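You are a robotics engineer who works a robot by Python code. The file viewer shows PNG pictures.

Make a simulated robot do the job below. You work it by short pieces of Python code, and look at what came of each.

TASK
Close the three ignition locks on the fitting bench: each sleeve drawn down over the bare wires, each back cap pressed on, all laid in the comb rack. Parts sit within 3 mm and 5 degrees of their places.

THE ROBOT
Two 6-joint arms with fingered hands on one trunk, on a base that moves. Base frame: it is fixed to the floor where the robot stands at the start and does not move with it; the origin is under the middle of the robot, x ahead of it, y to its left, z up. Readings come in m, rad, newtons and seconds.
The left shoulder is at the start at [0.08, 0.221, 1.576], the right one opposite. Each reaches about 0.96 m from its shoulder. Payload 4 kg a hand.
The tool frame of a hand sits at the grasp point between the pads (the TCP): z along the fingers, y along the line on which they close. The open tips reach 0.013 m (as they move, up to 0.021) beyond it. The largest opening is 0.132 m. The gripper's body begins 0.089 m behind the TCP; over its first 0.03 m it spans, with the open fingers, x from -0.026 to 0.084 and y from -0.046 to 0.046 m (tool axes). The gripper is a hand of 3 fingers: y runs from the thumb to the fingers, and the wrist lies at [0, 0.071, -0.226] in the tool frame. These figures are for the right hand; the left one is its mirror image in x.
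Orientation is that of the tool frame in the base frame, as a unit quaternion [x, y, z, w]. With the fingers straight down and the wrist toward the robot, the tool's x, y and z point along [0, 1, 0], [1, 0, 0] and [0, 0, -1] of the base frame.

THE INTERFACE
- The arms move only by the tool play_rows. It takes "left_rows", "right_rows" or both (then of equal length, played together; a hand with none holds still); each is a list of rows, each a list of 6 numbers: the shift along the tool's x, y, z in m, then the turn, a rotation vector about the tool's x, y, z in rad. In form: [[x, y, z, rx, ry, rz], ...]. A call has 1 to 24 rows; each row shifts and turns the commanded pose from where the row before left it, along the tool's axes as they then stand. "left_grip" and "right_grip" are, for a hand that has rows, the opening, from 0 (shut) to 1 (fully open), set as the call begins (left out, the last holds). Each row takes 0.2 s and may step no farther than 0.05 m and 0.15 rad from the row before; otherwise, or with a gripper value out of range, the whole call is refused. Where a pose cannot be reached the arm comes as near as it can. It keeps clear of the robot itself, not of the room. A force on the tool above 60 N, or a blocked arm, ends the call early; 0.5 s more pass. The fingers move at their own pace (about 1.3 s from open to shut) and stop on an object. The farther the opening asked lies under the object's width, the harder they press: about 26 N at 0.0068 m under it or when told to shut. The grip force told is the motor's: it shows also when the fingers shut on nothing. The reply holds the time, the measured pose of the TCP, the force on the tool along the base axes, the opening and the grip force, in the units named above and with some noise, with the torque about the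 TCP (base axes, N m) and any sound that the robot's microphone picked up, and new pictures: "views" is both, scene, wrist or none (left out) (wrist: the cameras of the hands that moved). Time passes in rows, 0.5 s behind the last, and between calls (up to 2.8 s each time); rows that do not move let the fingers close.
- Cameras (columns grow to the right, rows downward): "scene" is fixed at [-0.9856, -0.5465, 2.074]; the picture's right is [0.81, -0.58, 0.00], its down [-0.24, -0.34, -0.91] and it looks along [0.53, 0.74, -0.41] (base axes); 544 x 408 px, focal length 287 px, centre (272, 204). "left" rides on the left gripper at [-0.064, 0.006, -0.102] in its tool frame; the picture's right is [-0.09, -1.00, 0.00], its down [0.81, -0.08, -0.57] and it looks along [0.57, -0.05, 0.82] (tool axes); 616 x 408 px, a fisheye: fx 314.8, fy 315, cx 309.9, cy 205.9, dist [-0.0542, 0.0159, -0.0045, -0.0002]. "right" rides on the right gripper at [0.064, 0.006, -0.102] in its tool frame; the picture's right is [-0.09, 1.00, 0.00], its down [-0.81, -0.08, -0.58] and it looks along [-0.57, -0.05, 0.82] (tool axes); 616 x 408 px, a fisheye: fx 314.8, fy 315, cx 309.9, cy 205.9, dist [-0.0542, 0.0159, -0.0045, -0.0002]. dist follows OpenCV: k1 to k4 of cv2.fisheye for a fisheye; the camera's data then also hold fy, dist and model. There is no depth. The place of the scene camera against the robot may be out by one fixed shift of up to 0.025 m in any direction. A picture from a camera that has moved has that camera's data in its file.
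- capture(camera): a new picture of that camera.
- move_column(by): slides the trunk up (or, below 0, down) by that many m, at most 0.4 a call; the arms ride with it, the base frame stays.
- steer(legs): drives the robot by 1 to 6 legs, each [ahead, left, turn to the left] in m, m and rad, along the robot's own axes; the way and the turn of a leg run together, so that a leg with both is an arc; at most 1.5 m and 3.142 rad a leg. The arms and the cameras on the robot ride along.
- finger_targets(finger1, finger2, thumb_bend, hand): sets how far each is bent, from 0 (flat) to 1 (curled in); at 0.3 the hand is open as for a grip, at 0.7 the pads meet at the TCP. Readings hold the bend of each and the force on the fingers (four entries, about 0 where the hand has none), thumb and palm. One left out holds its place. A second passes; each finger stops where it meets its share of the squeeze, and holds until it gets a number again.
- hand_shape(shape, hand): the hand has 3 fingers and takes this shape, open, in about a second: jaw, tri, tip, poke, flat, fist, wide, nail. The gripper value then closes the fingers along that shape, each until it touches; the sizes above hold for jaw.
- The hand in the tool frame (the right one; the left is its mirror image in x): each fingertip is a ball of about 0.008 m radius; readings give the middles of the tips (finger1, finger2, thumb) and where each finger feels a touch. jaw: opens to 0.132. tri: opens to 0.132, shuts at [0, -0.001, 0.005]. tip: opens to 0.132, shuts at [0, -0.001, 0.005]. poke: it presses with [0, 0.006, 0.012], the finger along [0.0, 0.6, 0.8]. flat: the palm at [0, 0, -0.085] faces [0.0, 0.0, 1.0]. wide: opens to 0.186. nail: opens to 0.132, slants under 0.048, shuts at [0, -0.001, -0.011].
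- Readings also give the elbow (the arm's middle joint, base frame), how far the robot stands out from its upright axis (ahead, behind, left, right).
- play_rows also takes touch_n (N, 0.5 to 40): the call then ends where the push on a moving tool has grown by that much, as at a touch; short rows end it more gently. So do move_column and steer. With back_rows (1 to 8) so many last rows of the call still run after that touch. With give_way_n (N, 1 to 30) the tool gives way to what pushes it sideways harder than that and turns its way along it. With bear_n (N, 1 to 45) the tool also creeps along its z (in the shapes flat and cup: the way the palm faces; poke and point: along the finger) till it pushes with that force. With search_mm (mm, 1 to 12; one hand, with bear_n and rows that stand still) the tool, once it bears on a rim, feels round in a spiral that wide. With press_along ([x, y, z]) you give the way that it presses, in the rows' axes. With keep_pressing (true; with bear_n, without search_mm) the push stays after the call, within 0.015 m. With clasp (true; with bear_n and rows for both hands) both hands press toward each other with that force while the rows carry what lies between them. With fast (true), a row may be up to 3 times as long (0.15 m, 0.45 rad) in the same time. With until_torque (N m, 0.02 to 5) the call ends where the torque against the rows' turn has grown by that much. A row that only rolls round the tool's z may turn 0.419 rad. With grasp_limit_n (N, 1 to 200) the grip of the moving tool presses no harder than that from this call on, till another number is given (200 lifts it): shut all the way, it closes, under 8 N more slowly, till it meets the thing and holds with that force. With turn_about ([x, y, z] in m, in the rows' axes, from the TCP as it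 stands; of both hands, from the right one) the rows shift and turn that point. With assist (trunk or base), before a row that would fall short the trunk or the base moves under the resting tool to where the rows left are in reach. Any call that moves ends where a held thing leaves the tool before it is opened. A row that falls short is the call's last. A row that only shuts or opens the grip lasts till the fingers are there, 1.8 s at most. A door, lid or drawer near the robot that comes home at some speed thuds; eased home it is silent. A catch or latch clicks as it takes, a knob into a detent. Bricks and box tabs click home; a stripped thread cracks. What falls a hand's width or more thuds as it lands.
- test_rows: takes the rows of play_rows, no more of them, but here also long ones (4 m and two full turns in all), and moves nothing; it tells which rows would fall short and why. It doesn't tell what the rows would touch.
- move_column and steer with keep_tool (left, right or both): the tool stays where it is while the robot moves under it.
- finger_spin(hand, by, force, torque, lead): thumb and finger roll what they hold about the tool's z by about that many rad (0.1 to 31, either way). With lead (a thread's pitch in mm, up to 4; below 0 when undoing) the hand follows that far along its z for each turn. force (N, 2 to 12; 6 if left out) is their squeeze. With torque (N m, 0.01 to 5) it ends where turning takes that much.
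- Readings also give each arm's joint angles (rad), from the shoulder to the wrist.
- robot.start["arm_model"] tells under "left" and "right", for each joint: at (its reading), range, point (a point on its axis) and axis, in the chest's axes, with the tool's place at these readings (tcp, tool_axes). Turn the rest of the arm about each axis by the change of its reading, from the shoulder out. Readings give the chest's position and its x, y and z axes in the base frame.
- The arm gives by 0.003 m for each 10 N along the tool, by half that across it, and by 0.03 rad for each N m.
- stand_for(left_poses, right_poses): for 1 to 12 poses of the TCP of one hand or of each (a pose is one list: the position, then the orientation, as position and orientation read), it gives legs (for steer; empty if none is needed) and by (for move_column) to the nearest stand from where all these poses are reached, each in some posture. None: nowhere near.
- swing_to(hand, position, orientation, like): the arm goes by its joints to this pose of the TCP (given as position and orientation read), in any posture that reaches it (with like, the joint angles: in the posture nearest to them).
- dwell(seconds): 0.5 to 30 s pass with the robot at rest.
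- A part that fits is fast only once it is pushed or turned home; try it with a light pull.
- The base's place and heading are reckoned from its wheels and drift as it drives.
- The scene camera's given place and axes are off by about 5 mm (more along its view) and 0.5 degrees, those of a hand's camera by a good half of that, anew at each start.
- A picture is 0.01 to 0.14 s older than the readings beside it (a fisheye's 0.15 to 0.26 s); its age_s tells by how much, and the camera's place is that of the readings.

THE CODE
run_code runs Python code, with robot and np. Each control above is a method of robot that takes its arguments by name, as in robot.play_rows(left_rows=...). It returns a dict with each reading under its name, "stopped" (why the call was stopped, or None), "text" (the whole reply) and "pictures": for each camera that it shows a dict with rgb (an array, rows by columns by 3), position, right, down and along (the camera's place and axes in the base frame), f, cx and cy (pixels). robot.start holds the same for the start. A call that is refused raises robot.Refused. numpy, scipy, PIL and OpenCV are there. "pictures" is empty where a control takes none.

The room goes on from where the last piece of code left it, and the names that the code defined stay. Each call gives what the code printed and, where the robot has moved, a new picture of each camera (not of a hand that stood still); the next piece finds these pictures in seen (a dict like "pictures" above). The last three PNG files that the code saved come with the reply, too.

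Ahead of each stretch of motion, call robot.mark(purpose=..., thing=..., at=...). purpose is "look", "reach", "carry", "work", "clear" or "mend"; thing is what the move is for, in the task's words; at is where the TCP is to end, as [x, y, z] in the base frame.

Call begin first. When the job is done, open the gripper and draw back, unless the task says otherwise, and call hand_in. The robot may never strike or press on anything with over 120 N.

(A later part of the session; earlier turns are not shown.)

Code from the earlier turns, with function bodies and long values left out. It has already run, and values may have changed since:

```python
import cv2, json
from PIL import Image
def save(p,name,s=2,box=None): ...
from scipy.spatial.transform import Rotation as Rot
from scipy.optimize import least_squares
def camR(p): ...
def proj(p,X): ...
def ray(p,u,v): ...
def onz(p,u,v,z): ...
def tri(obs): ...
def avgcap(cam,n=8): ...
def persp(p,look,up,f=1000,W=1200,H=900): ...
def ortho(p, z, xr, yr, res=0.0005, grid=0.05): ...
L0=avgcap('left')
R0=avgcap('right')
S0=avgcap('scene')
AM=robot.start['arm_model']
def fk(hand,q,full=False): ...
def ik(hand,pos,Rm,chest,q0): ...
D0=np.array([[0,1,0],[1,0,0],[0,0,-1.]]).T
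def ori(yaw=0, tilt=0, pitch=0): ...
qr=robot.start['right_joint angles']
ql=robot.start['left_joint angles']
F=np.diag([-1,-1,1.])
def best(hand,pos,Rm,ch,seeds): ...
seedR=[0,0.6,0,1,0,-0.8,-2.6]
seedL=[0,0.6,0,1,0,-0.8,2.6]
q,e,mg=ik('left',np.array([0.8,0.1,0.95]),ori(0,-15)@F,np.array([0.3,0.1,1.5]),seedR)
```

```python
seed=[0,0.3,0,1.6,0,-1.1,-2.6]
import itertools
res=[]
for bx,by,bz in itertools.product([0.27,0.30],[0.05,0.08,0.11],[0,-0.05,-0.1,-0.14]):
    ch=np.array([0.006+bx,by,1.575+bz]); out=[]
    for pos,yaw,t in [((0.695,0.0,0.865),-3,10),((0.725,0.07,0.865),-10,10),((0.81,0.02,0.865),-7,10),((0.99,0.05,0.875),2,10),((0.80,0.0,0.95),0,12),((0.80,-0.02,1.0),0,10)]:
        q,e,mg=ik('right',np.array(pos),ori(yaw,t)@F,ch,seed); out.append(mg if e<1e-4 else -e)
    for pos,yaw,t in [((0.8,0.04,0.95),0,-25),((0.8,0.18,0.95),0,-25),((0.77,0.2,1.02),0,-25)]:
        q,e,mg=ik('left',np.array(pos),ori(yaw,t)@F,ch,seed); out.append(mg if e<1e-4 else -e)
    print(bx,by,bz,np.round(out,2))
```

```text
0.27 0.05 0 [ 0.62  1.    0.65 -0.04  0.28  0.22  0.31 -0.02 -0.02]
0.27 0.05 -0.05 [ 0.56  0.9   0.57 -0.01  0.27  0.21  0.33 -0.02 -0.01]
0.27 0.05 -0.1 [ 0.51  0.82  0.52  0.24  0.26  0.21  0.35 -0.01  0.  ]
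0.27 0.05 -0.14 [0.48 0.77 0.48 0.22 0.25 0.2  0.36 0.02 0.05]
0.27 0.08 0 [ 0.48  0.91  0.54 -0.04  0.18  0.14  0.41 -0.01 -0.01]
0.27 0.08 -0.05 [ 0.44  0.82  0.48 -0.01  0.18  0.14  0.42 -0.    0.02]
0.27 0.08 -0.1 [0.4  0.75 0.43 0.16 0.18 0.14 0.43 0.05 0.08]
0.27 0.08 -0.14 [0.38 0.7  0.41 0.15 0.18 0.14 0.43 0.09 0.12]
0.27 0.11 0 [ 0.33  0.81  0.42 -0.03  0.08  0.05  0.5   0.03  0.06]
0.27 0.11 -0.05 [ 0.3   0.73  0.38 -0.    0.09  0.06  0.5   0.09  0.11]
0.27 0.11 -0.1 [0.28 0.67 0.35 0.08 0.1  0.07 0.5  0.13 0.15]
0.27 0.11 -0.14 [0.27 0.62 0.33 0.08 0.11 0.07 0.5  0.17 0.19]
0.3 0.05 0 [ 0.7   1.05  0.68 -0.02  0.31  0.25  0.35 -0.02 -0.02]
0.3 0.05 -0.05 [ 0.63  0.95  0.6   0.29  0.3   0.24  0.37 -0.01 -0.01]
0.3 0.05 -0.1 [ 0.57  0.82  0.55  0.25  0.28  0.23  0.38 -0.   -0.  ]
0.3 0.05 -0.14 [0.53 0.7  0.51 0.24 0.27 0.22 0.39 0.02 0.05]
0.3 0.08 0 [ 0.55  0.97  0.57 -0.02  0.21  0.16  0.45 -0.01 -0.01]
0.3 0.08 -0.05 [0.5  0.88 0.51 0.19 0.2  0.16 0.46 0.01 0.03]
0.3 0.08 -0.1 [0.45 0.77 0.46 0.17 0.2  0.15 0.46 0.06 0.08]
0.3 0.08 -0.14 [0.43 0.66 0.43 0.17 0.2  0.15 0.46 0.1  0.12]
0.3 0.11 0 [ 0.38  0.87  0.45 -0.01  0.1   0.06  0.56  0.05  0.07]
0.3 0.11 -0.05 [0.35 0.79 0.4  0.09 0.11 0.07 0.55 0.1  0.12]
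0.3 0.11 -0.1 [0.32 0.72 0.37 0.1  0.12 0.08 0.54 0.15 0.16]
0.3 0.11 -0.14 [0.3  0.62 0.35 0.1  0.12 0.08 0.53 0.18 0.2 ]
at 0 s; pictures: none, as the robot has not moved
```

```python
def quat(Rm): return Rot.from_matrix(Rm).as_quat().tolist()
ch=np.array([0.006,0,1.575])
pR=np.array([0.50,-0.10,1.10]); RR=ori(0,10)@F
pL=np.array([0.46,0.12,1.12]); RL=ori(0,-20)@F
qR,e,mg=ik('right',pR,RR,ch,seed); print(qR,e,mg)
qL,e,mg=ik('left',pL,RL,ch,seed); print(qL,e,mg)
robot.mark(purpose='reach',thing='ignition lock',at=[0.80,-0.02,1.0])
r=robot.swing_to(hand='right',position=pR.tolist(),orientation=quat(RR),like=qR.tolist()); print(r['stopped'],r['right_position'],r['right_joint angles'])
robot.mark(purpose='reach',thing='sleeve',at=[0.76,0.20,1.02])
r=robot.swing_to(hand='left',position=pL.tolist(),orientation=quat(RL),like=qL.tolist()); print(r['text'])
```

```text
[-0.2309 -0.0063  0.      2.0461 -0.0177 -1.3278 -2.8488] 2.359845110556168e-12 0.1531605831844307
[-0.0759 -0.1233  0.      2.1989  0.2205 -1.3421 -2.9043] 3.630836533838697e-09 0.0976927162518697
None [0.5014, -0.1004, 1.0997] [-0.234, -0.01, 0.0, 2.058, -0.023, -1.33, -2.85]
clock: 9.1
left_position: [0.4595, 0.119, 1.1188]
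left_orientation: [0.698, -0.695, 0.122, 0.124]
left_wrist_force: [-0.2, 0.5, -0.1]
left_torque: [0.03, -0.03, 0.01]
left_finger_gap: 0.1318
left_grip_force: 0.0
left_shape: jaw
left_bend: [0.3, 0.3, 0.3]
left_finger forces: [0.0, 0.0, 0.1, 0.0, 0.0, 0.0]
left_fingertips: [[-0.0118, 0.0744, 0.0051], [0.0124, 0.0733, 0.0042], [0.0004, -0.0749, 0.0044]]
left_joint angles: [-0.077, -0.124, 0.0, 2.204, 0.218, -1.344, -2.897]
left_elbow: [0.0699, 0.2218, 1.1956]
right_position: [0.5012, -0.1004, 1.0997]
right_orientation: [-0.704, 0.705, 0.061, 0.061]
right_wrist_force: [0.3, 0.2, 0.0]
right_torque: [-0.01, 0.01, -0.03]
right_finger_gap: 0.1318
right_grip_force: 0.0
right_shape: jaw
right_bend: [0.3, 0.3, 0.3]
right_finger forces: [0.0, 0.1, 0.0, 0.0, 0.1, 0.1]
right_fingertips: [[0.0132, 0.0742, 0.0049], [-0.0117, 0.0733, 0.0042], [-0.0001, -0.0755, 0.0044]]
right_joint angles: [-0.232, -0.007, 0.0, 2.054, -0.021, -1.33, -2.85]
right_elbow: [0.1129, -0.2125, 1.2013]
trunk travel left (down, up): [-0.828, 0.012]
robot x, y, heading: [0.001, -0.001, 0.003]
stands out: [0.586, 0.29, 0.298, 0.307]
chest position: [0.0015, -0.0004, 1.5744]
chest axes: [[1.0, 0.0, -0.0016], [0.0, 1.0, -0.0001], [0.0016, 0.0001, 1.0]]
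at 9 s; pictures: scene, right, left
```

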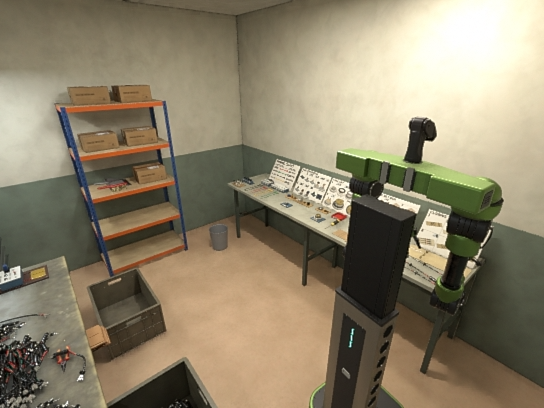

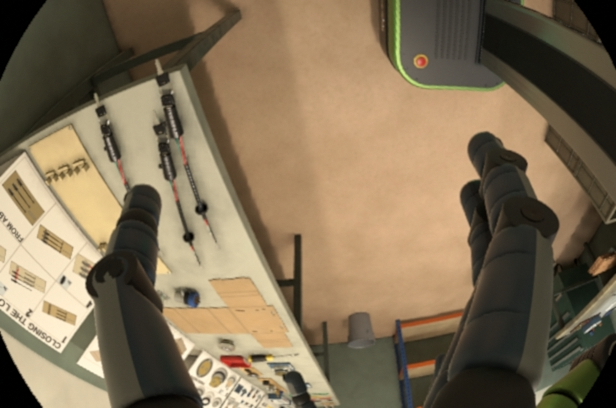

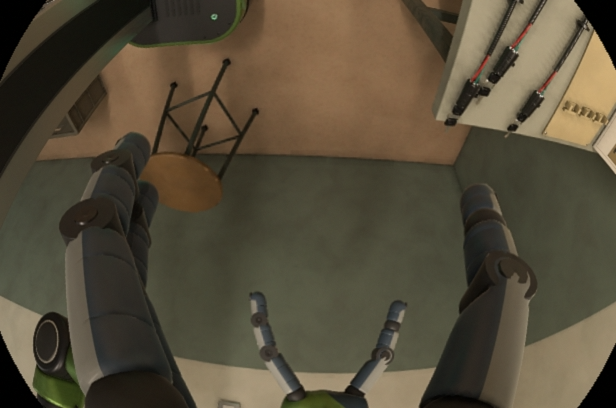

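```python
L1=avgcap('left'); R1=avgcap('right')
print('leg foot',onz(R1,238,14,0),'base front',onz(R1,392,40,0.27),onz(R1,381,40,0.1))
pt=R1['position']+ray(R1,40,260)*0.6
Image.fromarray(persp(R1,pt,[0,0,1],f=1800,W=1400,H=1000)).save('a.png')
Image.fromarray(ortho(R1,0.86,(0.6,1.05),(-0.15,0.5))).save('b.png')
Image.fromarray(ortho(L1,0.86,(0.6,1.05),(-0.15,0.5))).save('c.png')
```

```text
leg foot [ 0.757  -0.0237  0.    ] base front [0.2561 0.0635 0.27  ] [0.2525 0.1089 0.1   ]
at 9 s; pictures: a.png, b.png, c.png
```

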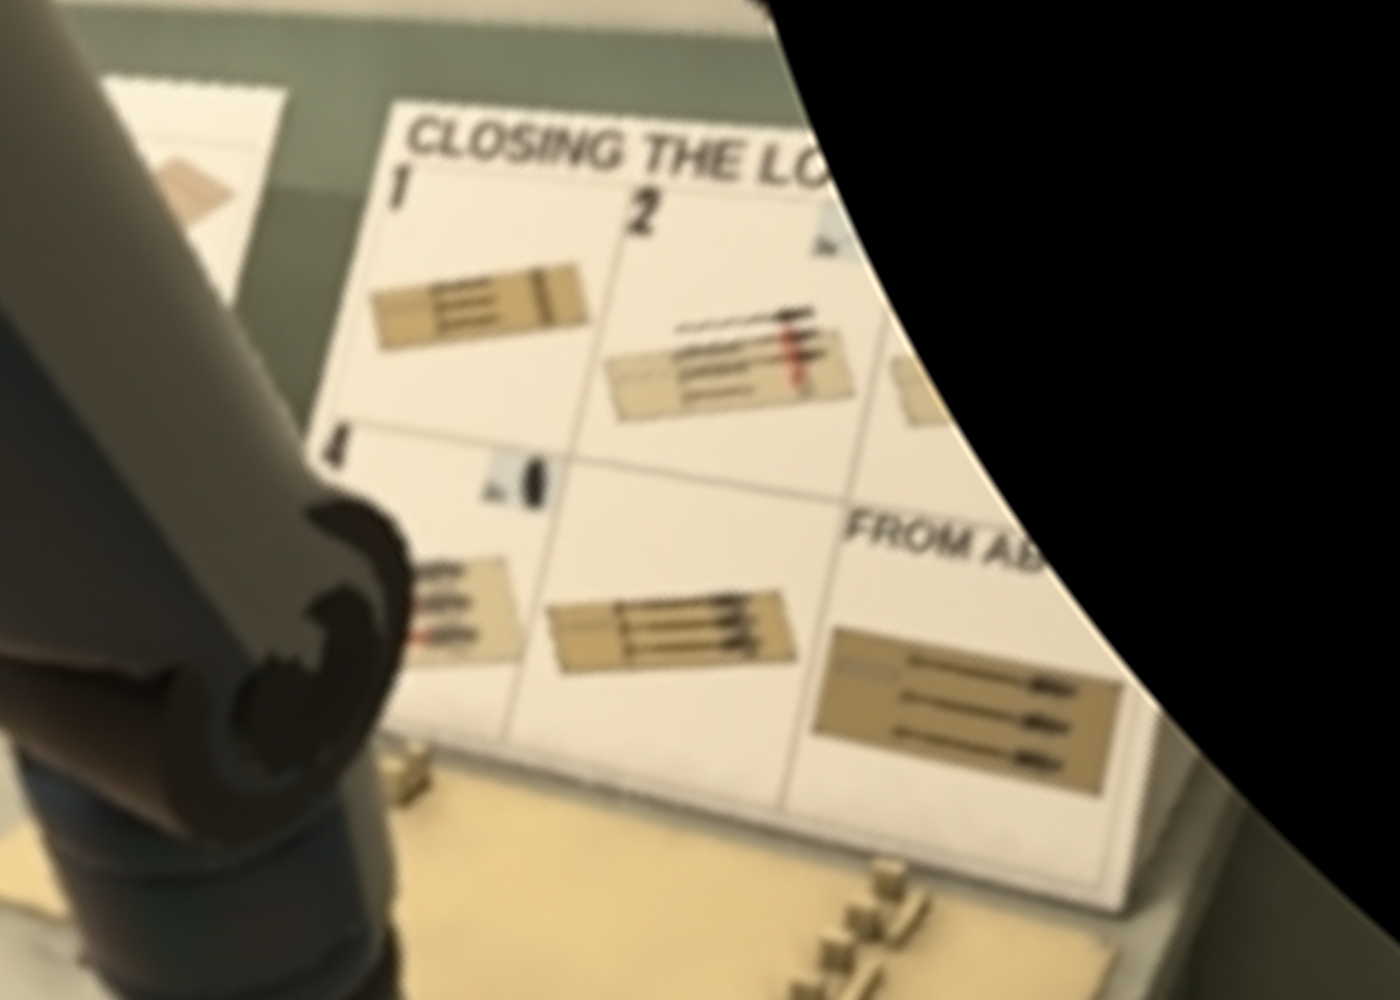

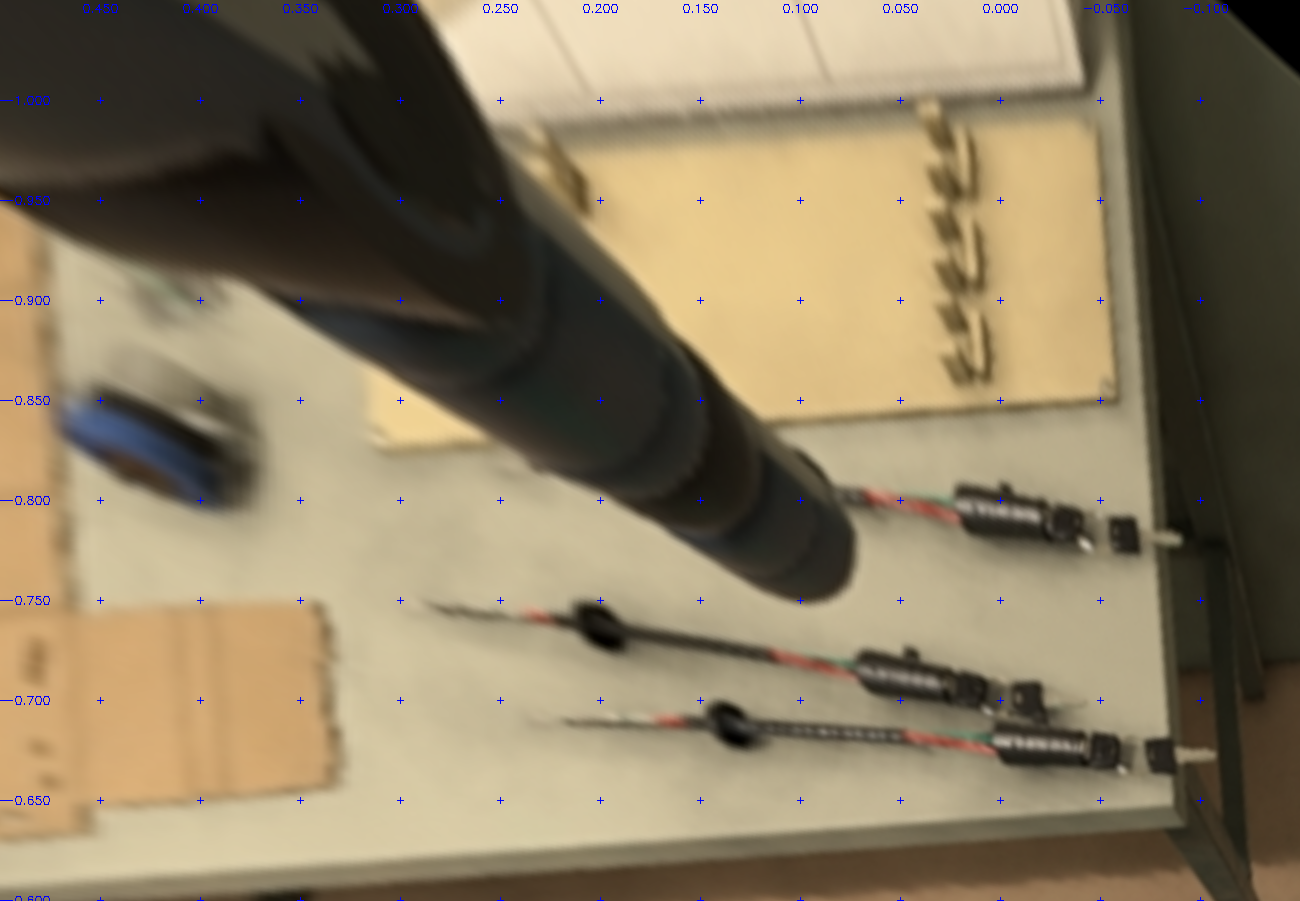

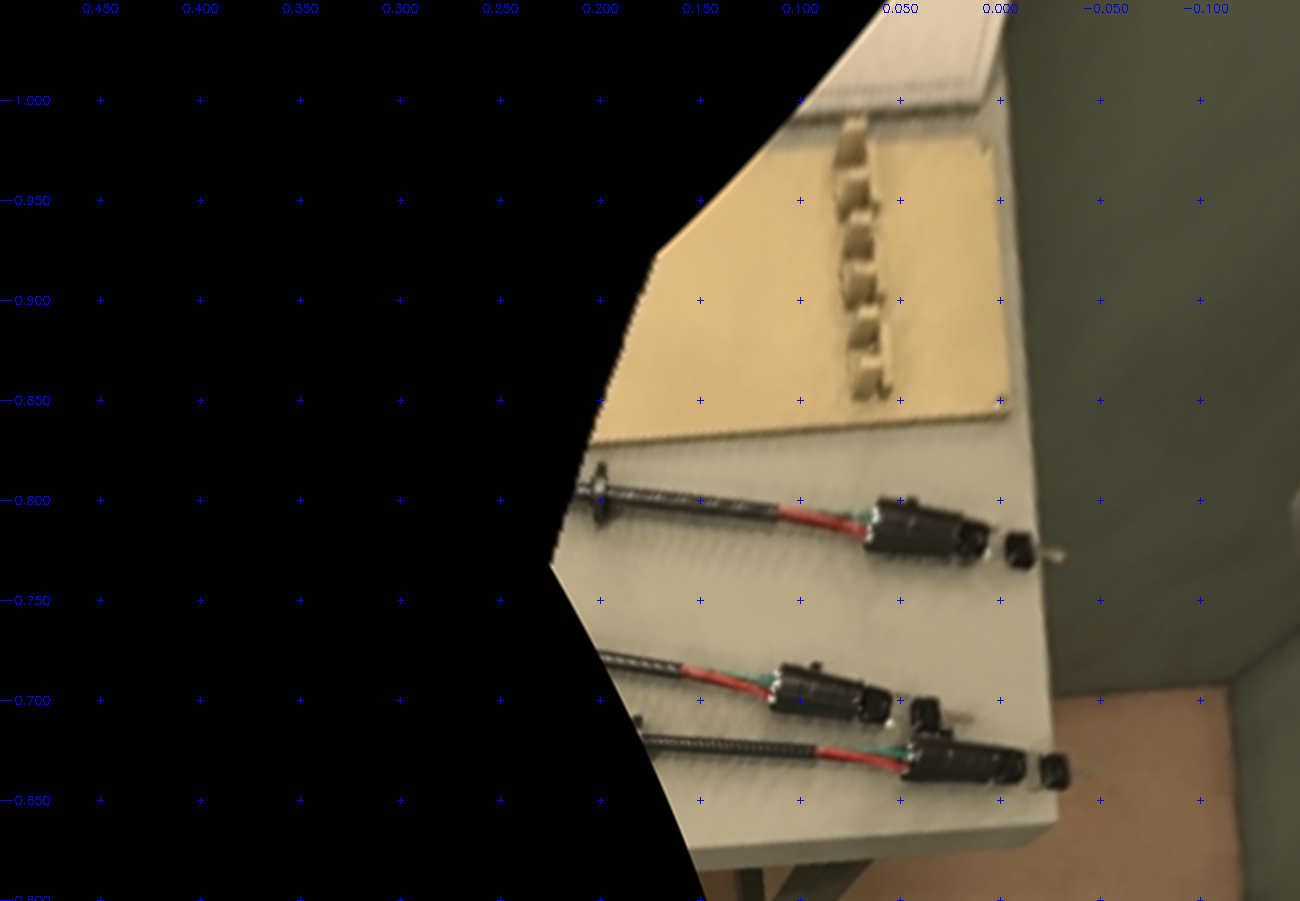

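```python
def o2p(p,z,xr,yr,c,r,res=0.0005):
    return proj(p,[xr[1]-r*res,yr[1]-c*res,z])
XR,YR=(0.6,1.05),(-0.15,0.5)
def T3(*a): 
    return tri([(p,*o2p(p,z,XR,YR,c,r)) for p,z,c,r in a])
print('board front right',T3((R1,.86,1117,400),(L1,.86,1009,413)))
print('board back right',T3((R1,.86,1097,118),(L1,.86,991,135)))
print('bench corner',T3((R1,.86,1172,806),(L1,.86,1058,820)))
print('board front left',T3((R1,.86,378,447),(L0,.85,285,401)))
print('B cap',T3((R1,.86,600,625),(L0,.85,521,586)))
print('C cap',T3((R1,.86,732,724),(L0,.85,653,685)))
print('A cap',T3((L1,.86,600,492),(L0,.85,617,434)))
print('A key',T3((R1,.86,1124,535),(L1,.86,1020,550)))
print('B key',T3((R1,.86,1027,699),(L1,.86,926,714)))
print('C key',T3((R1,.86,1160,755),(L1,.86,1055,771)))
for bx,by,bz in itertools.product([0.33,0.36],[0.06,0.09],[-0.1,-0.14,-0.18]):
    ch=np.array([0.006+bx,by,1.575+bz]); out=[]
    for pos,yaw,t in [((0.70,0.0,0.82),-3,10),((0.74,0.07,0.82),-10,10),((0.83,0.02,0.82),-7,10),((1.02,0.07,0.835),2,10),((1.02,0.07,0.88),2,10),((0.85,0.02,0.9),0,12)]:
        q,e,mg=ik('right',np.array(pos),ori(yaw,t)@F,ch,seed); out.append(mg if e<1e-4 else -e)
    for pos,yaw,t in [((0.85,0.06,0.9),0,-25),((0.85,0.2,0.9),0,-25)]:
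        q,e,mg=ik('left',np.array(pos),ori(yaw,t)@F,ch,seed); out.append(mg if e<1e-4 else -e)
    print(bx,by,bz,np.round(out,2))
```

```text
board front right (array([ 0.906 , -0.0392,  0.8073]), [array([ 0.3, -0.2]), array([0.2, 0.2])])
board back right (array([ 1.0664, -0.0284,  0.8085]), [array([ 0.4, -0.4]), array([0.4, 0.4])])
bench corner (array([ 0.6723, -0.0701,  0.8037]), [array([ 0.5, -0.2]), array([0.4, 0.2])])
board front left (array([0.8732, 0.3836, 0.8117]), [array([0.8, 0.1]), array([-1.1, -0.9])])
B cap (array([0.7661, 0.2477, 0.8193]), [array([0.8, 0.2]), array([-1.1, -1. ])])
C cap (array([0.7113, 0.1747, 0.818 ]), [array([0.8, 0.2]), array([-1.1, -1.1])])
A cap (array([0.8521, 0.1971, 0.8135]), [array([-0.4,  0.3]), array([-0.4,  0.8])])
A key (array([ 0.8251, -0.0442,  0.8095]), [array([ 0.6, -0.4]), array([0.5, 0.4])])
B key (array([0.7296, 0.0108, 0.8111]), [array([ 0.7, -0.4]), array([0.7, 0.4])])
C key (array([ 0.6985, -0.0648,  0.8089]), [array([ 0.9, -0.5]), array([0.8, 0.4])])
0.33 0.06 -0.1 [ 0.64  0.91  0.58  0.31  0.28  0.3   0.31 -0.02]
0.33 0.06 -0.14 [ 0.6   0.78  0.54  0.28  0.26  0.29  0.33 -0.01]
0.33 0.06 -0.18 [ 0.5   0.67  0.5   0.26  0.25  0.28  0.34 -0.  ]
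0.33 0.09 -0.1 [ 0.5   0.87  0.48  0.21  0.2   0.22  0.4  -0.  ]
0.33 0.09 -0.14 [0.47 0.74 0.45 0.2  0.19 0.21 0.41 0.02]
0.33 0.09 -0.18 [0.44 0.63 0.42 0.19 0.19 0.21 0.42 0.06]
0.36 0.06 -0.1 [ 0.7   0.86  0.62  0.32  0.29  0.34  0.35 -0.02]
0.36 0.06 -0.14 [ 0.57  0.73  0.58  0.29  0.27  0.32  0.36 -0.01]
0.36 0.06 -0.18 [ 0.45  0.61  0.54  0.28  0.26  0.31  0.37 -0.  ]
0.36 0.09 -0.1 [ 0.59  0.81  0.52  0.23  0.22  0.24  0.44 -0.  ]
0.36 0.09 -0.14 [0.54 0.69 0.48 0.22 0.21 0.24 0.45 0.02]
0.36 0.09 -0.18 [0.42 0.57 0.45 0.21 0.2  0.23 0.45 0.06]
at 9 s; pictures: none, as the robot has not moved
```

```python
robot.mark(purpose='reach',thing='ignition lock',at=[0.83,0.0,0.94])
r=robot.steer(legs=[[0.33,0.10,0.0]]); print(r['stopped'],r['robot x, y, heading'],r['right_position'],r['left_position'])
if r['stopped'] is None:
    L2=avgcap('left'); R2=avgcap('right')
    r=robot.move_column(by=-0.16); print(r['text'])
    L3=avgcap('left'); R3=avgcap('right')
    save(R3,'a.png',2.5); save(L3,'b.png',2.5); save(R2,'c.png',2.5)
```

```text
None [0.3175, 0.0974, -0.006] [0.8192, -0.0054, 1.0987] [0.7796, 0.2143, 1.1192]
clock: 14.7
left_position: [0.7774, 0.2143, 0.9616]
left_orientation: [0.697, -0.695, 0.122, 0.124]
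left_wrist_force: [-0.6, -0.8, 0.9]
left_torque: [-0.04, 0.02, 0.0]
left_finger_gap: 0.1318
left_grip_force: 0.1
left_shape: jaw
left_bend: [0.3, 0.3, 0.3]
left_finger forces: [0.1, 0.0, 0.1, 0.0, 0.0, 0.0]
left_fingertips: [[-0.0118, 0.0744, 0.0051], [0.0124, 0.0733, 0.0042], [0.0004, -0.0749, 0.0044]]
left_joint angles: [-0.077, -0.122, 0.0, 2.204, 0.218, -1.346, -2.897]
left_elbow: [0.3916, 0.3147, 1.0383]
right_position: [0.8185, -0.0051, 0.9406]
right_orientation: [-0.704, 0.705, 0.06, 0.061]
right_wrist_force: [0.4, 0.0, -0.6]
right_torque: [0.04, -0.01, -0.01]
right_finger_gap: 0.1318
right_grip_force: 0.0
right_shape: jaw
right_bend: [0.3, 0.3, 0.3]
right_finger forces: [0.0, 0.1, 0.1, 0.1, 0.0, 0.1]
right_fingertips: [[0.0132, 0.0742, 0.0049], [-0.0117, 0.0733, 0.0042], [-0.0001, -0.0755, 0.0044]]
right_joint angles: [-0.232, -0.005, 0.0, 2.053, -0.021, -1.33, -2.85]
right_elbow: [0.4351, -0.1158, 1.0418]
trunk travel left (down, up): [-0.668, 0.172]
robot x, y, heading: [0.3174, 0.0974, -0.006]
stands out: [0.587, 0.29, 0.298, 0.307]
chest position: [0.3196, 0.0962, 1.4157]
chest axes: [[1.0, -0.0017, -0.0015], [0.0017, 1.0, -0.0001], [0.0015, 0.0001, 1.0]]
at 15 s; pictures: scene, right, left, a.png, b.png, c.png
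```

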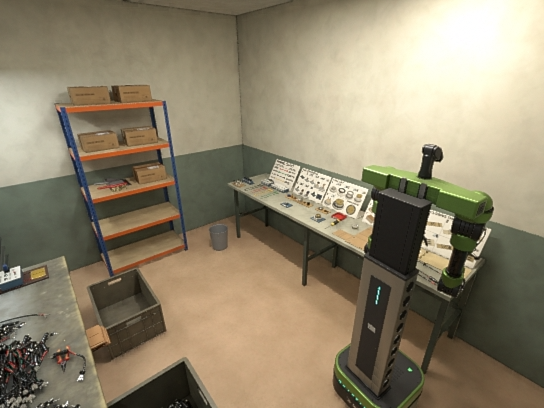

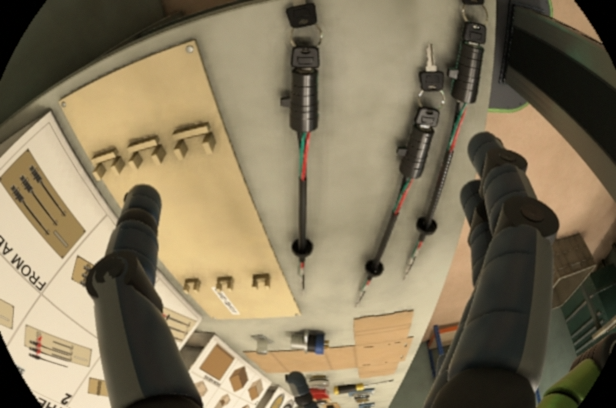

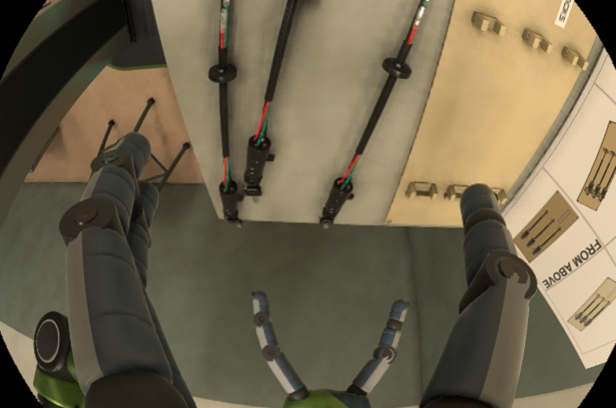

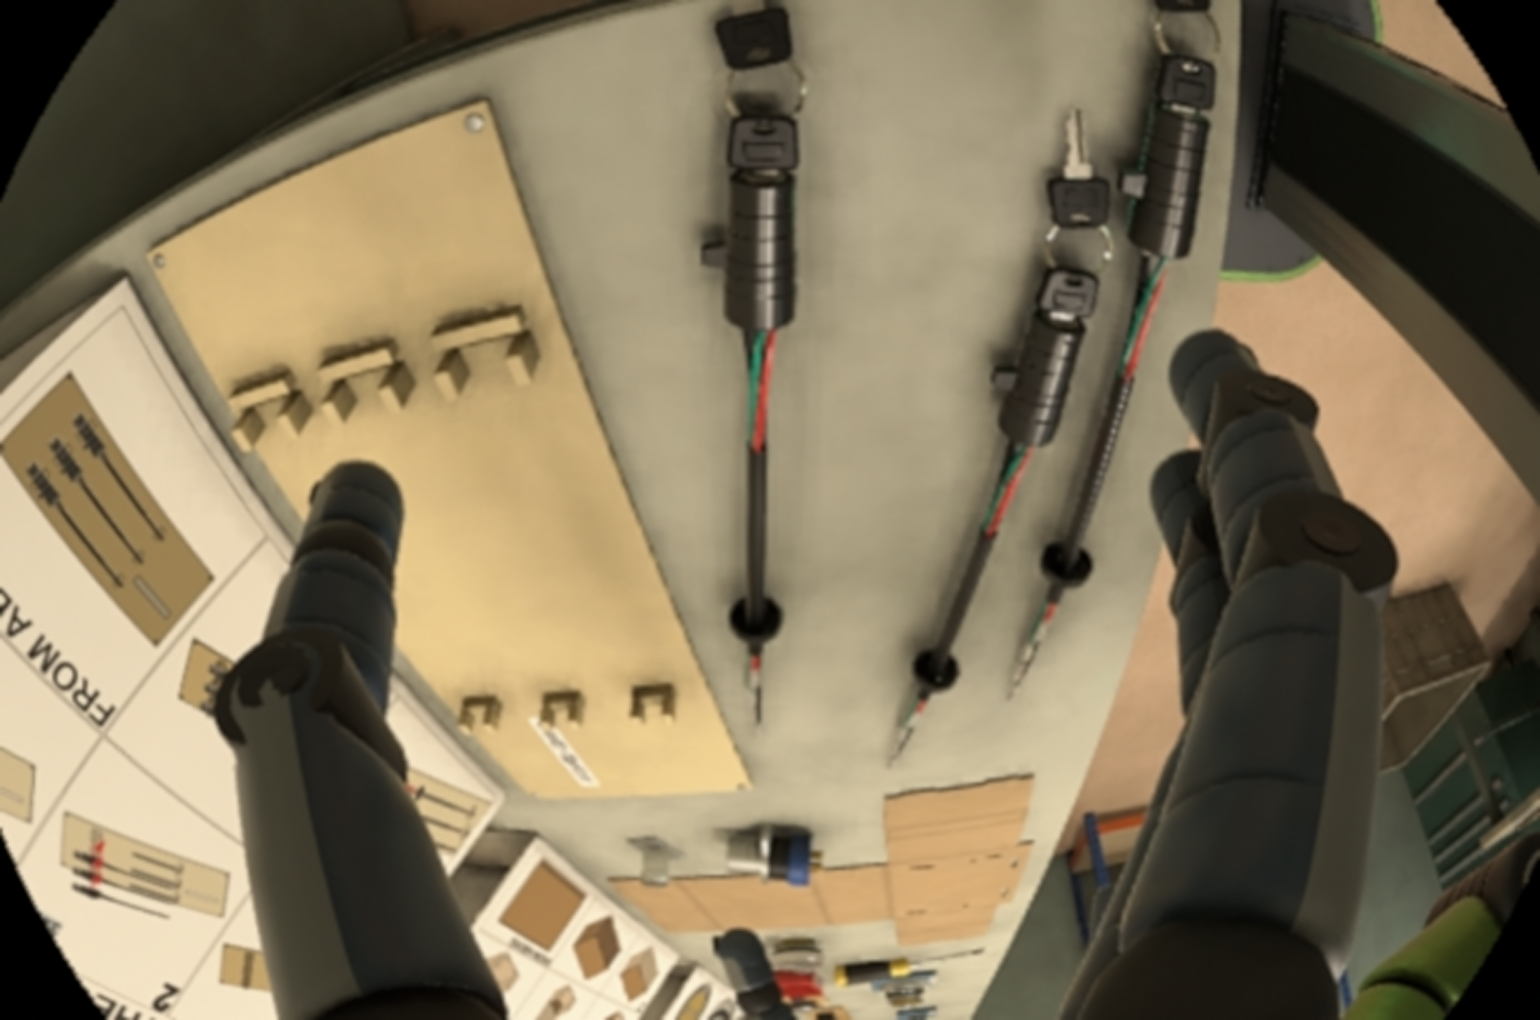

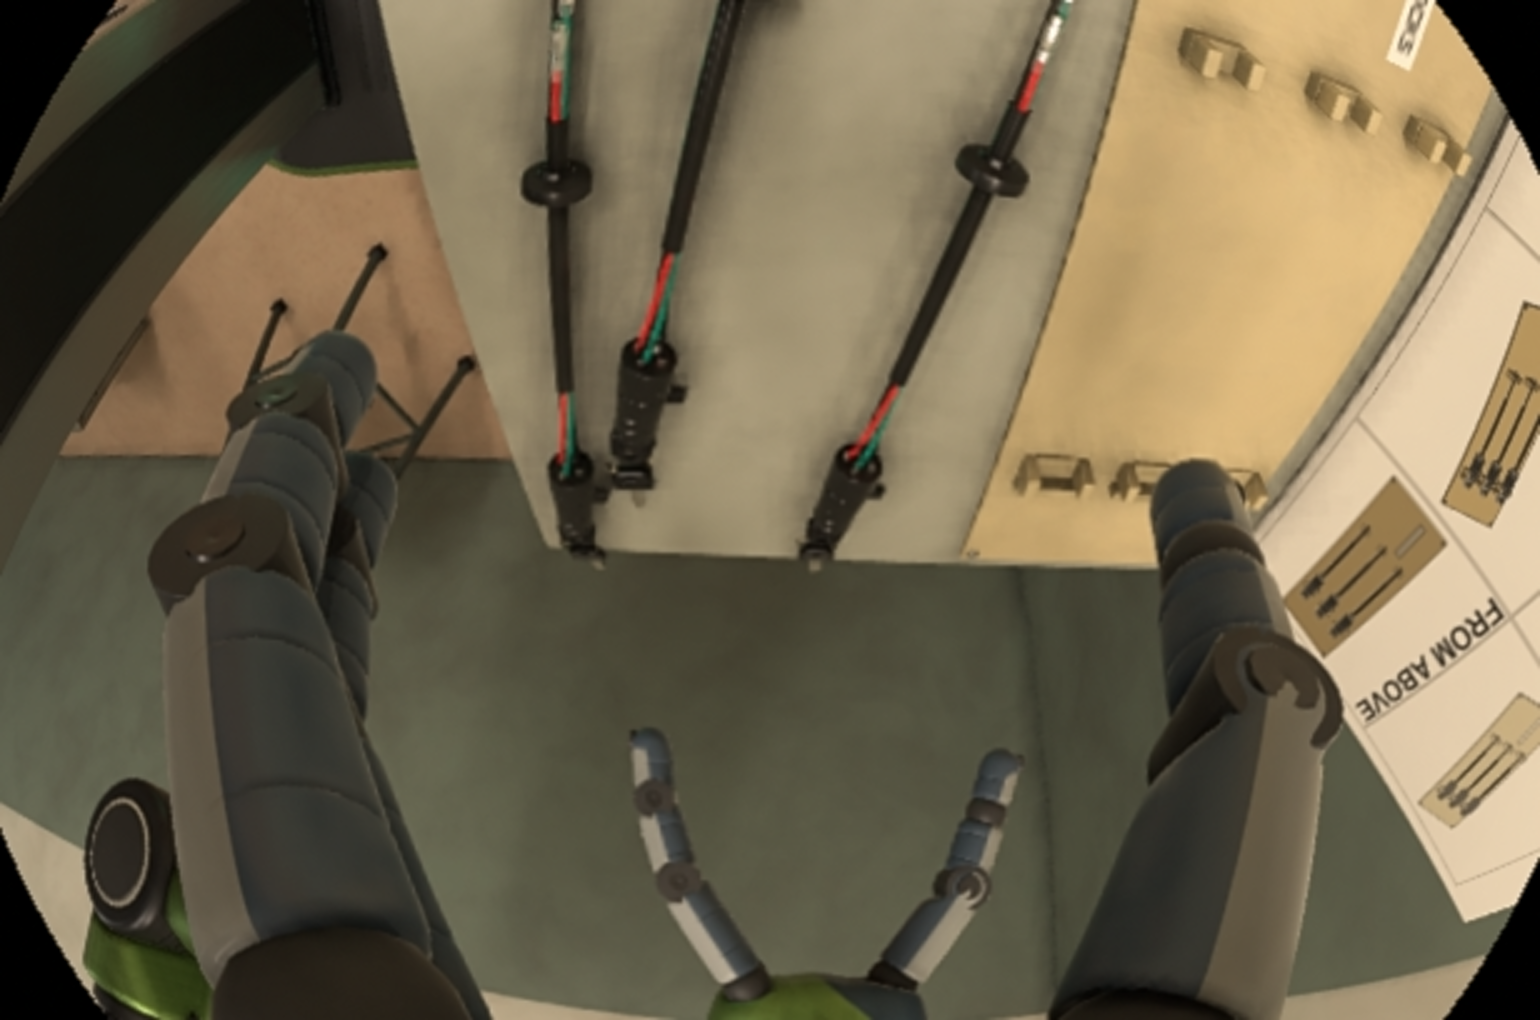

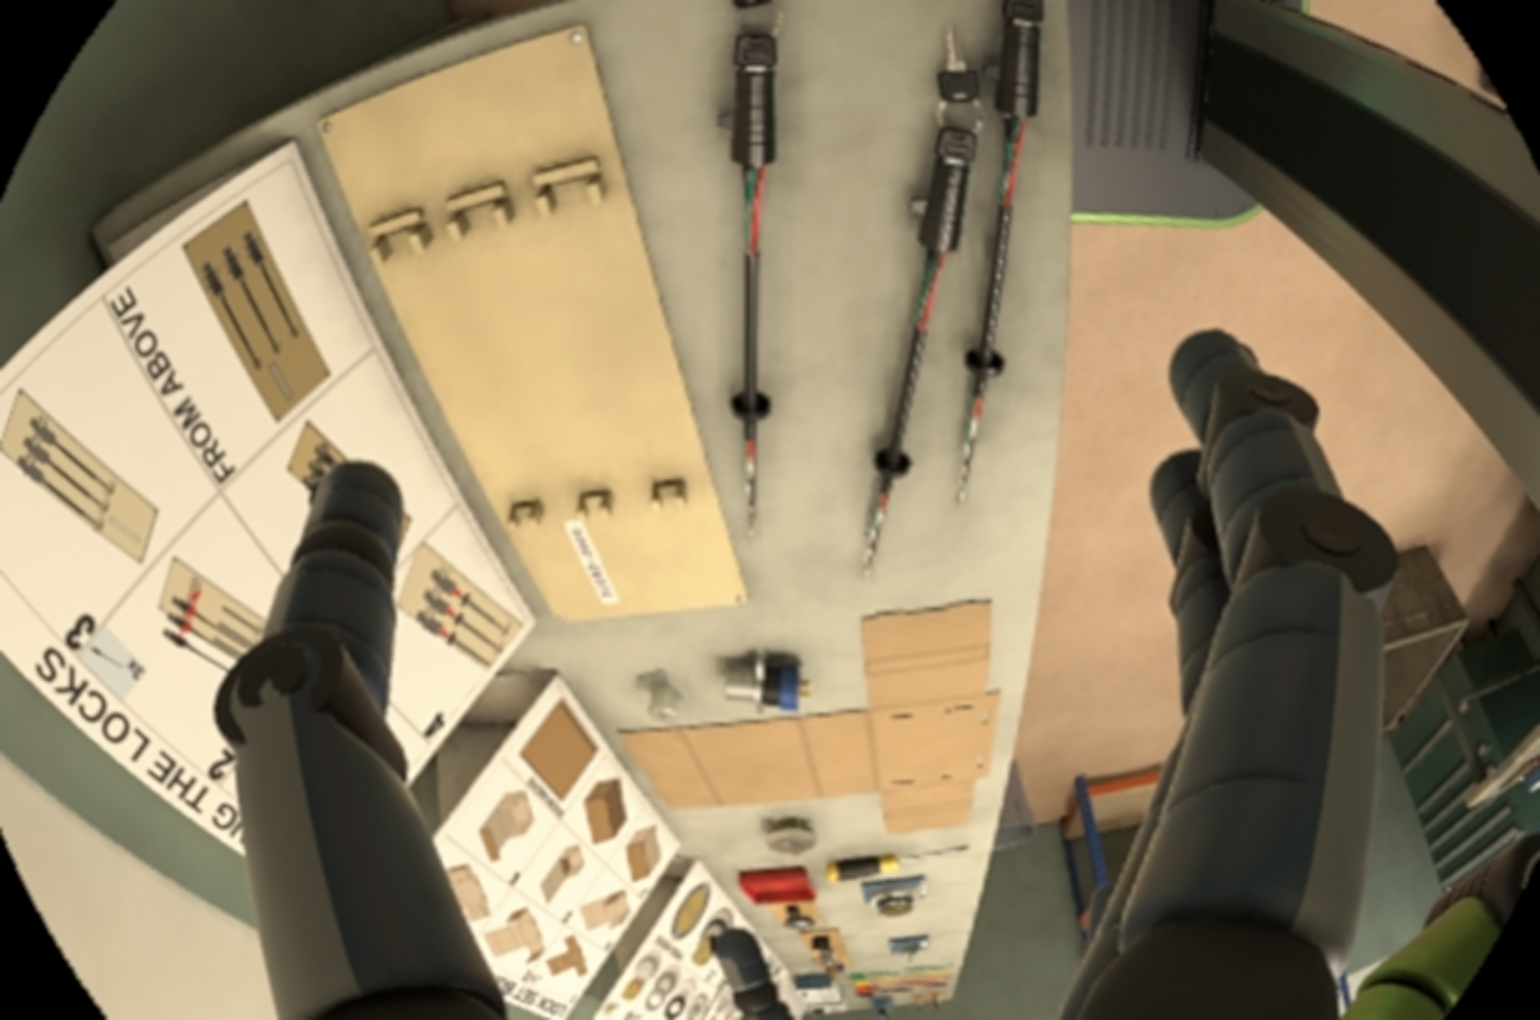

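```python
# poster plane from corners
c_br,e=tri([(R3,125/2.5,279/2.5),(R2,293/2.5,143/2.5)]); print(c_br,e)
c_bl,e=tri([(R3,505/2.5,798/2.5),(R2,537/2.5,622/2.5)]); print(c_bl,e)
c_m,e=tri([(R3,103/2.5,737/2.5),(R2,221/2.5,493/2.5)]); print(c_m,e)
def planeimg(p,o,ex,ey,ur,vr,res):
    U,V=np.meshgrid(np.arange(ur[0],ur[1],res),np.arange(vr[1],vr[0],-res))
    uv=proj(p,o+U[...,None]*ex+V[...,None]*ey).astype(np.float32)
    return cv2.remap(np.asarray(p['rgb']).astype(np.uint8),uv[...,0],uv[...,1],cv2.INTER_CUBIC)
ex=c_br-c_bl; Wd=np.linalg.norm(ex); ex/=Wd; ey=c_m-c_bl; ey-=ex*(ey@ex); ey/=np.linalg.norm(ey); print(Wd,ex,ey)
Image.fromarray(planeimg(R2,c_bl,ex,ey,(-0.01,Wd+0.01),(0,0.32),0.0003)).save('a.png')
Image.fromarray(planeimg(R3,c_bl,ex,ey,(-0.01,Wd+0.01),(0,0.32),0.0003)).save('b.png')
Image.fromarray(planeimg(L2,c_bl,ex,ey,(-0.01,Wd+0.01),(0,0.32),0.0003)).save('c.png')
```

```text
[ 1.0896 -0.0233  0.7943] [array([0.3, 0.5]), array([-0.2, -0.4])]
[1.0478 0.3943 0.8087] [array([-0.8, -0.2]), array([0.7, 0.2])]
[1.1393 0.1236 0.9266] [array([-0.5, -0.3]), array([0.4, 0.3])]
0.4200193581252907 [ 0.0997 -0.9944 -0.0342] [0.4501 0.0144 0.8929]
at 15 s; pictures: a.png, b.png, c.png
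```

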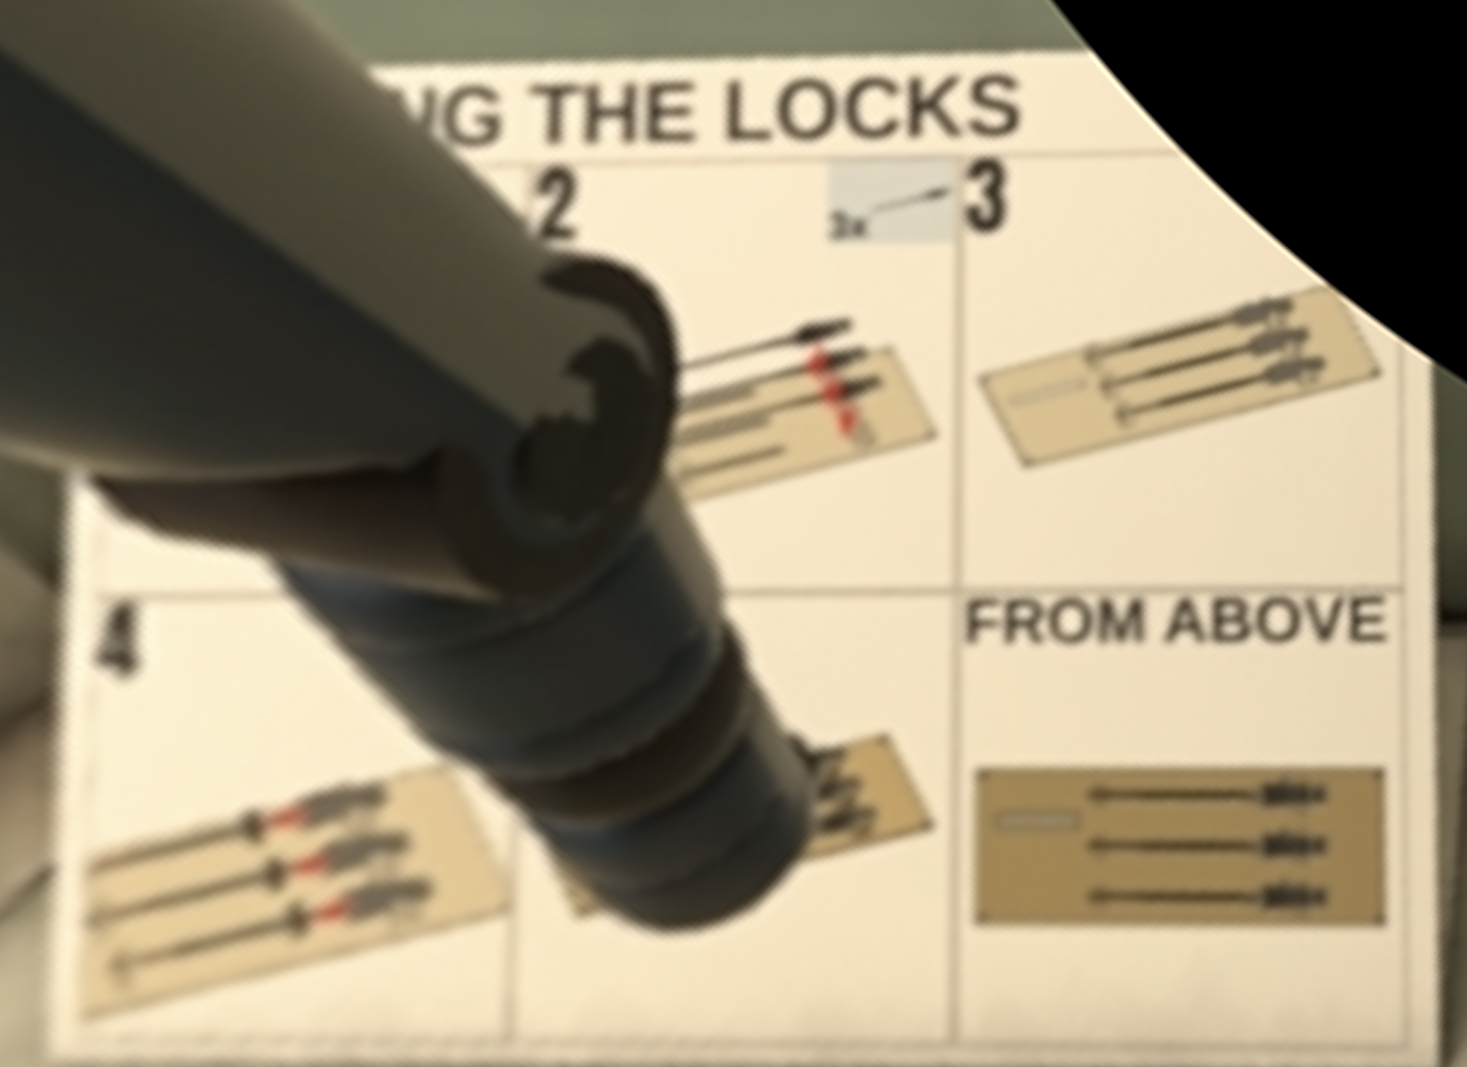

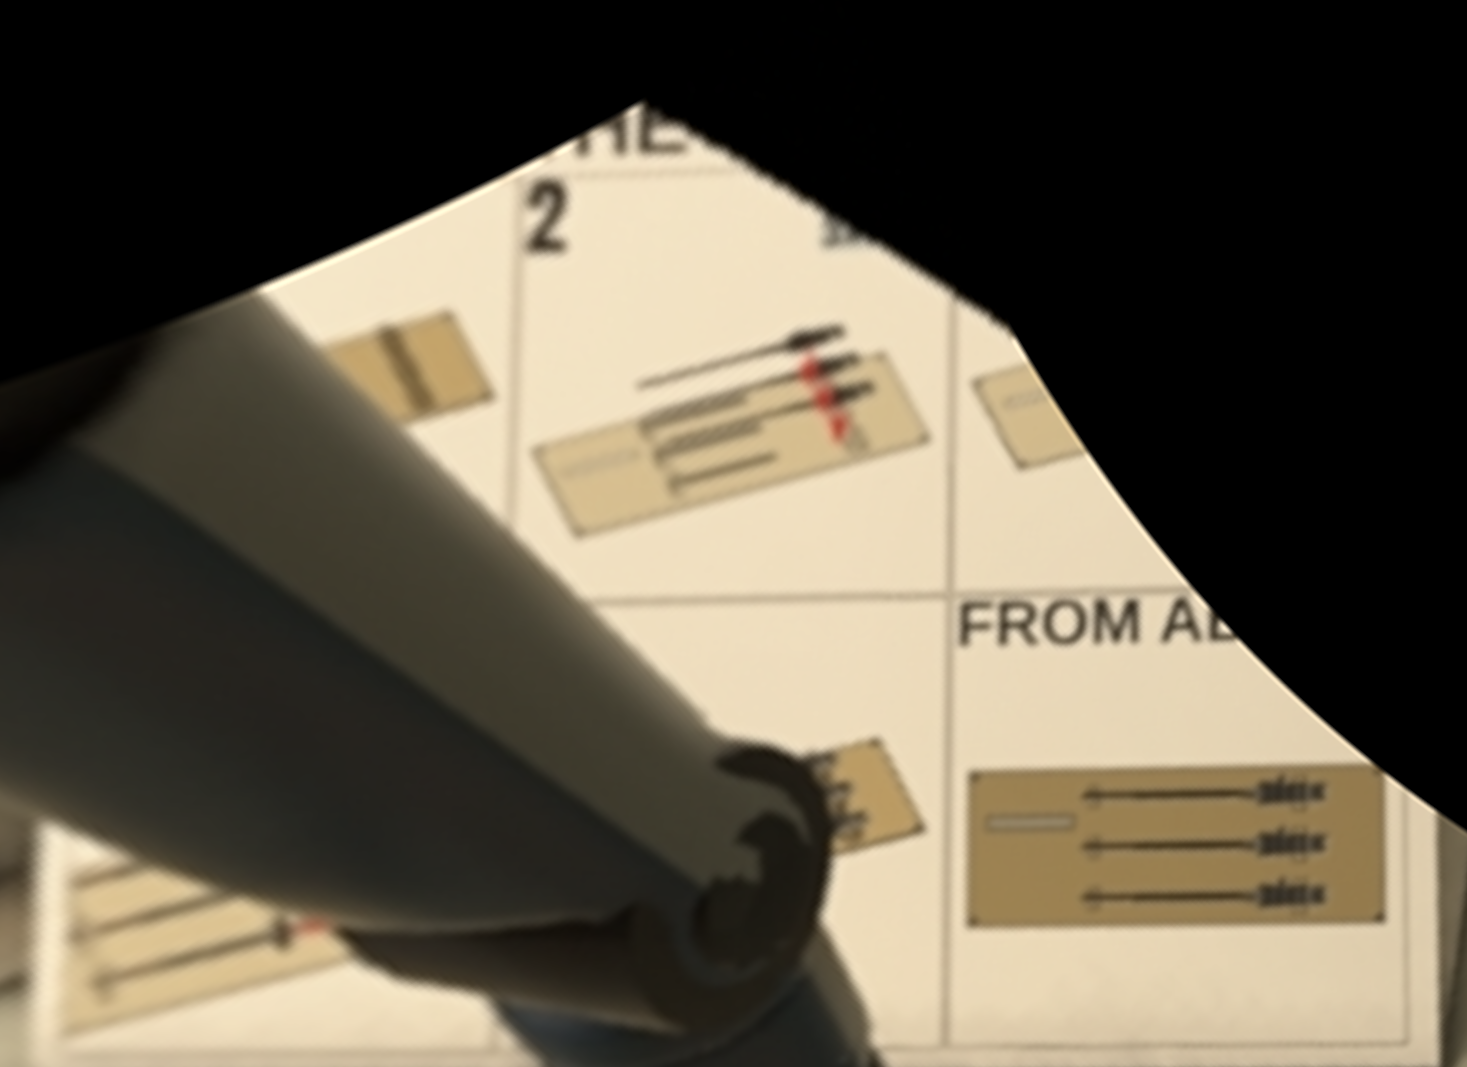

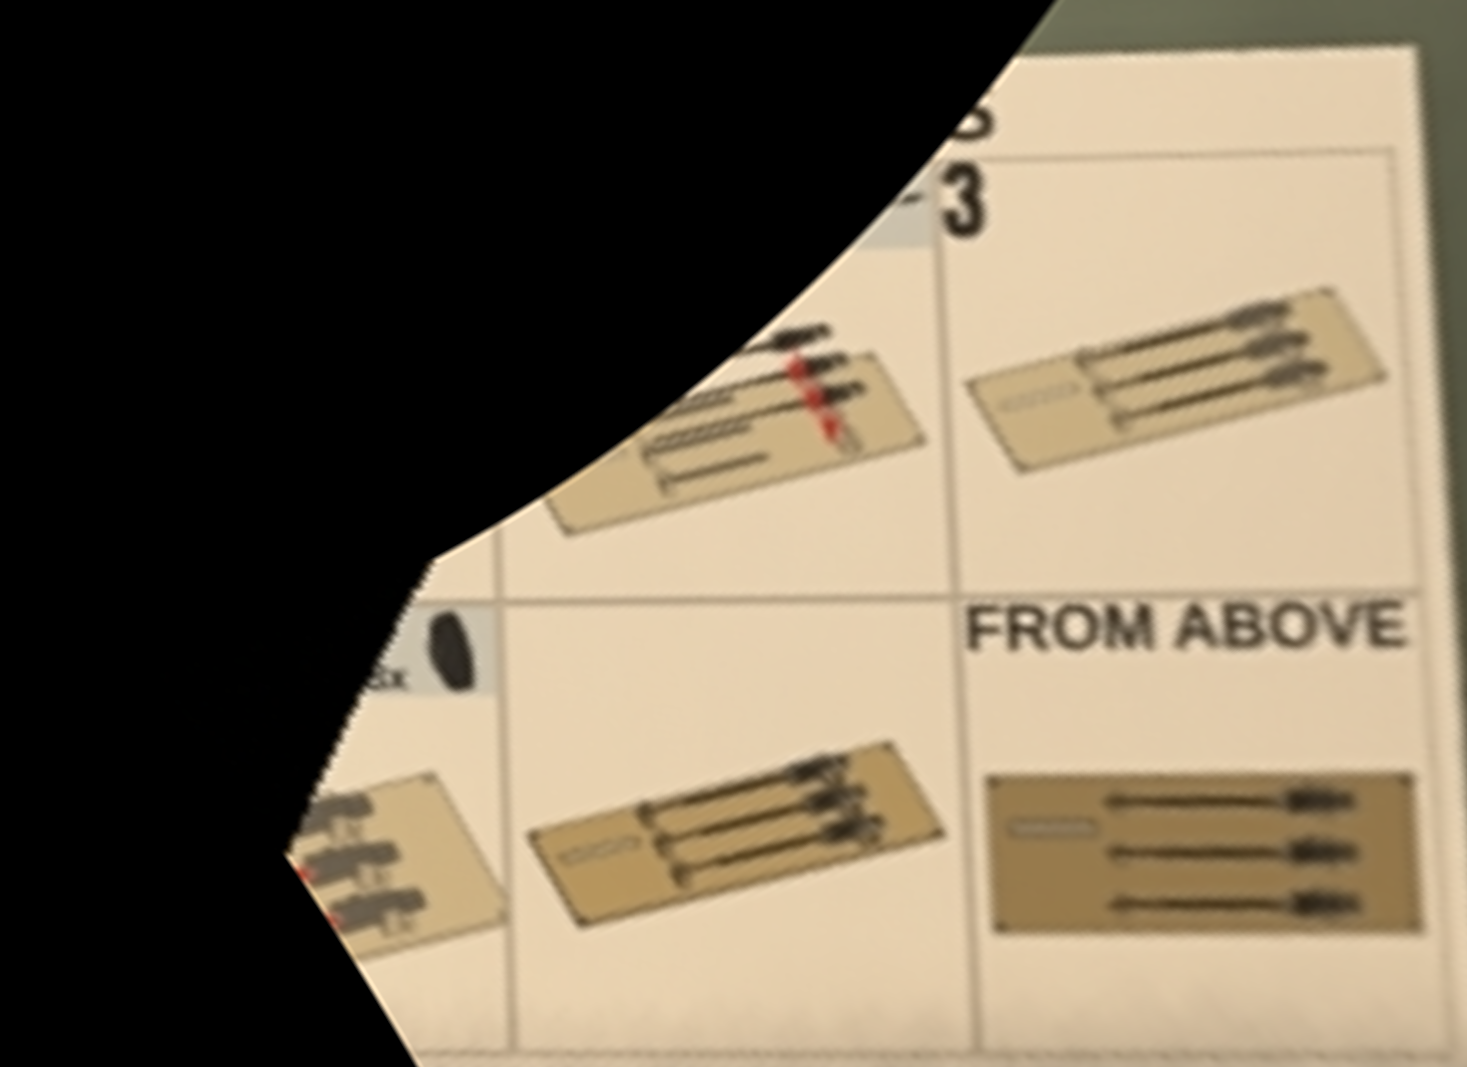

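```python
def planez(p,c0,c1,r0,r1,s):
    return planeimg(p,c_bl,ex,ey,(-0.01+c0*0.0003,-0.01+c1*0.0003),(0.32-r1*0.0003,0.32-r0*0.0003),0.0003/s)
a=planez(R3,950,1410,750,945,3); b=planez(L3,950,1450,750,945,3)[:,:a.shape[1]]
Image.fromarray(np.vstack([a,b])).save('a.png')
XR,YR=(0.64,1.10),(-0.12,0.42)
Image.fromarray(ortho(R3,0.815,XR,YR,0.0004)).save('b.png')
Image.fromarray(ortho(L2,0.815,XR,YR,0.0004)).save('c.png')
```

```text
at 15 s; pictures: a.png, b.png, c.png
```

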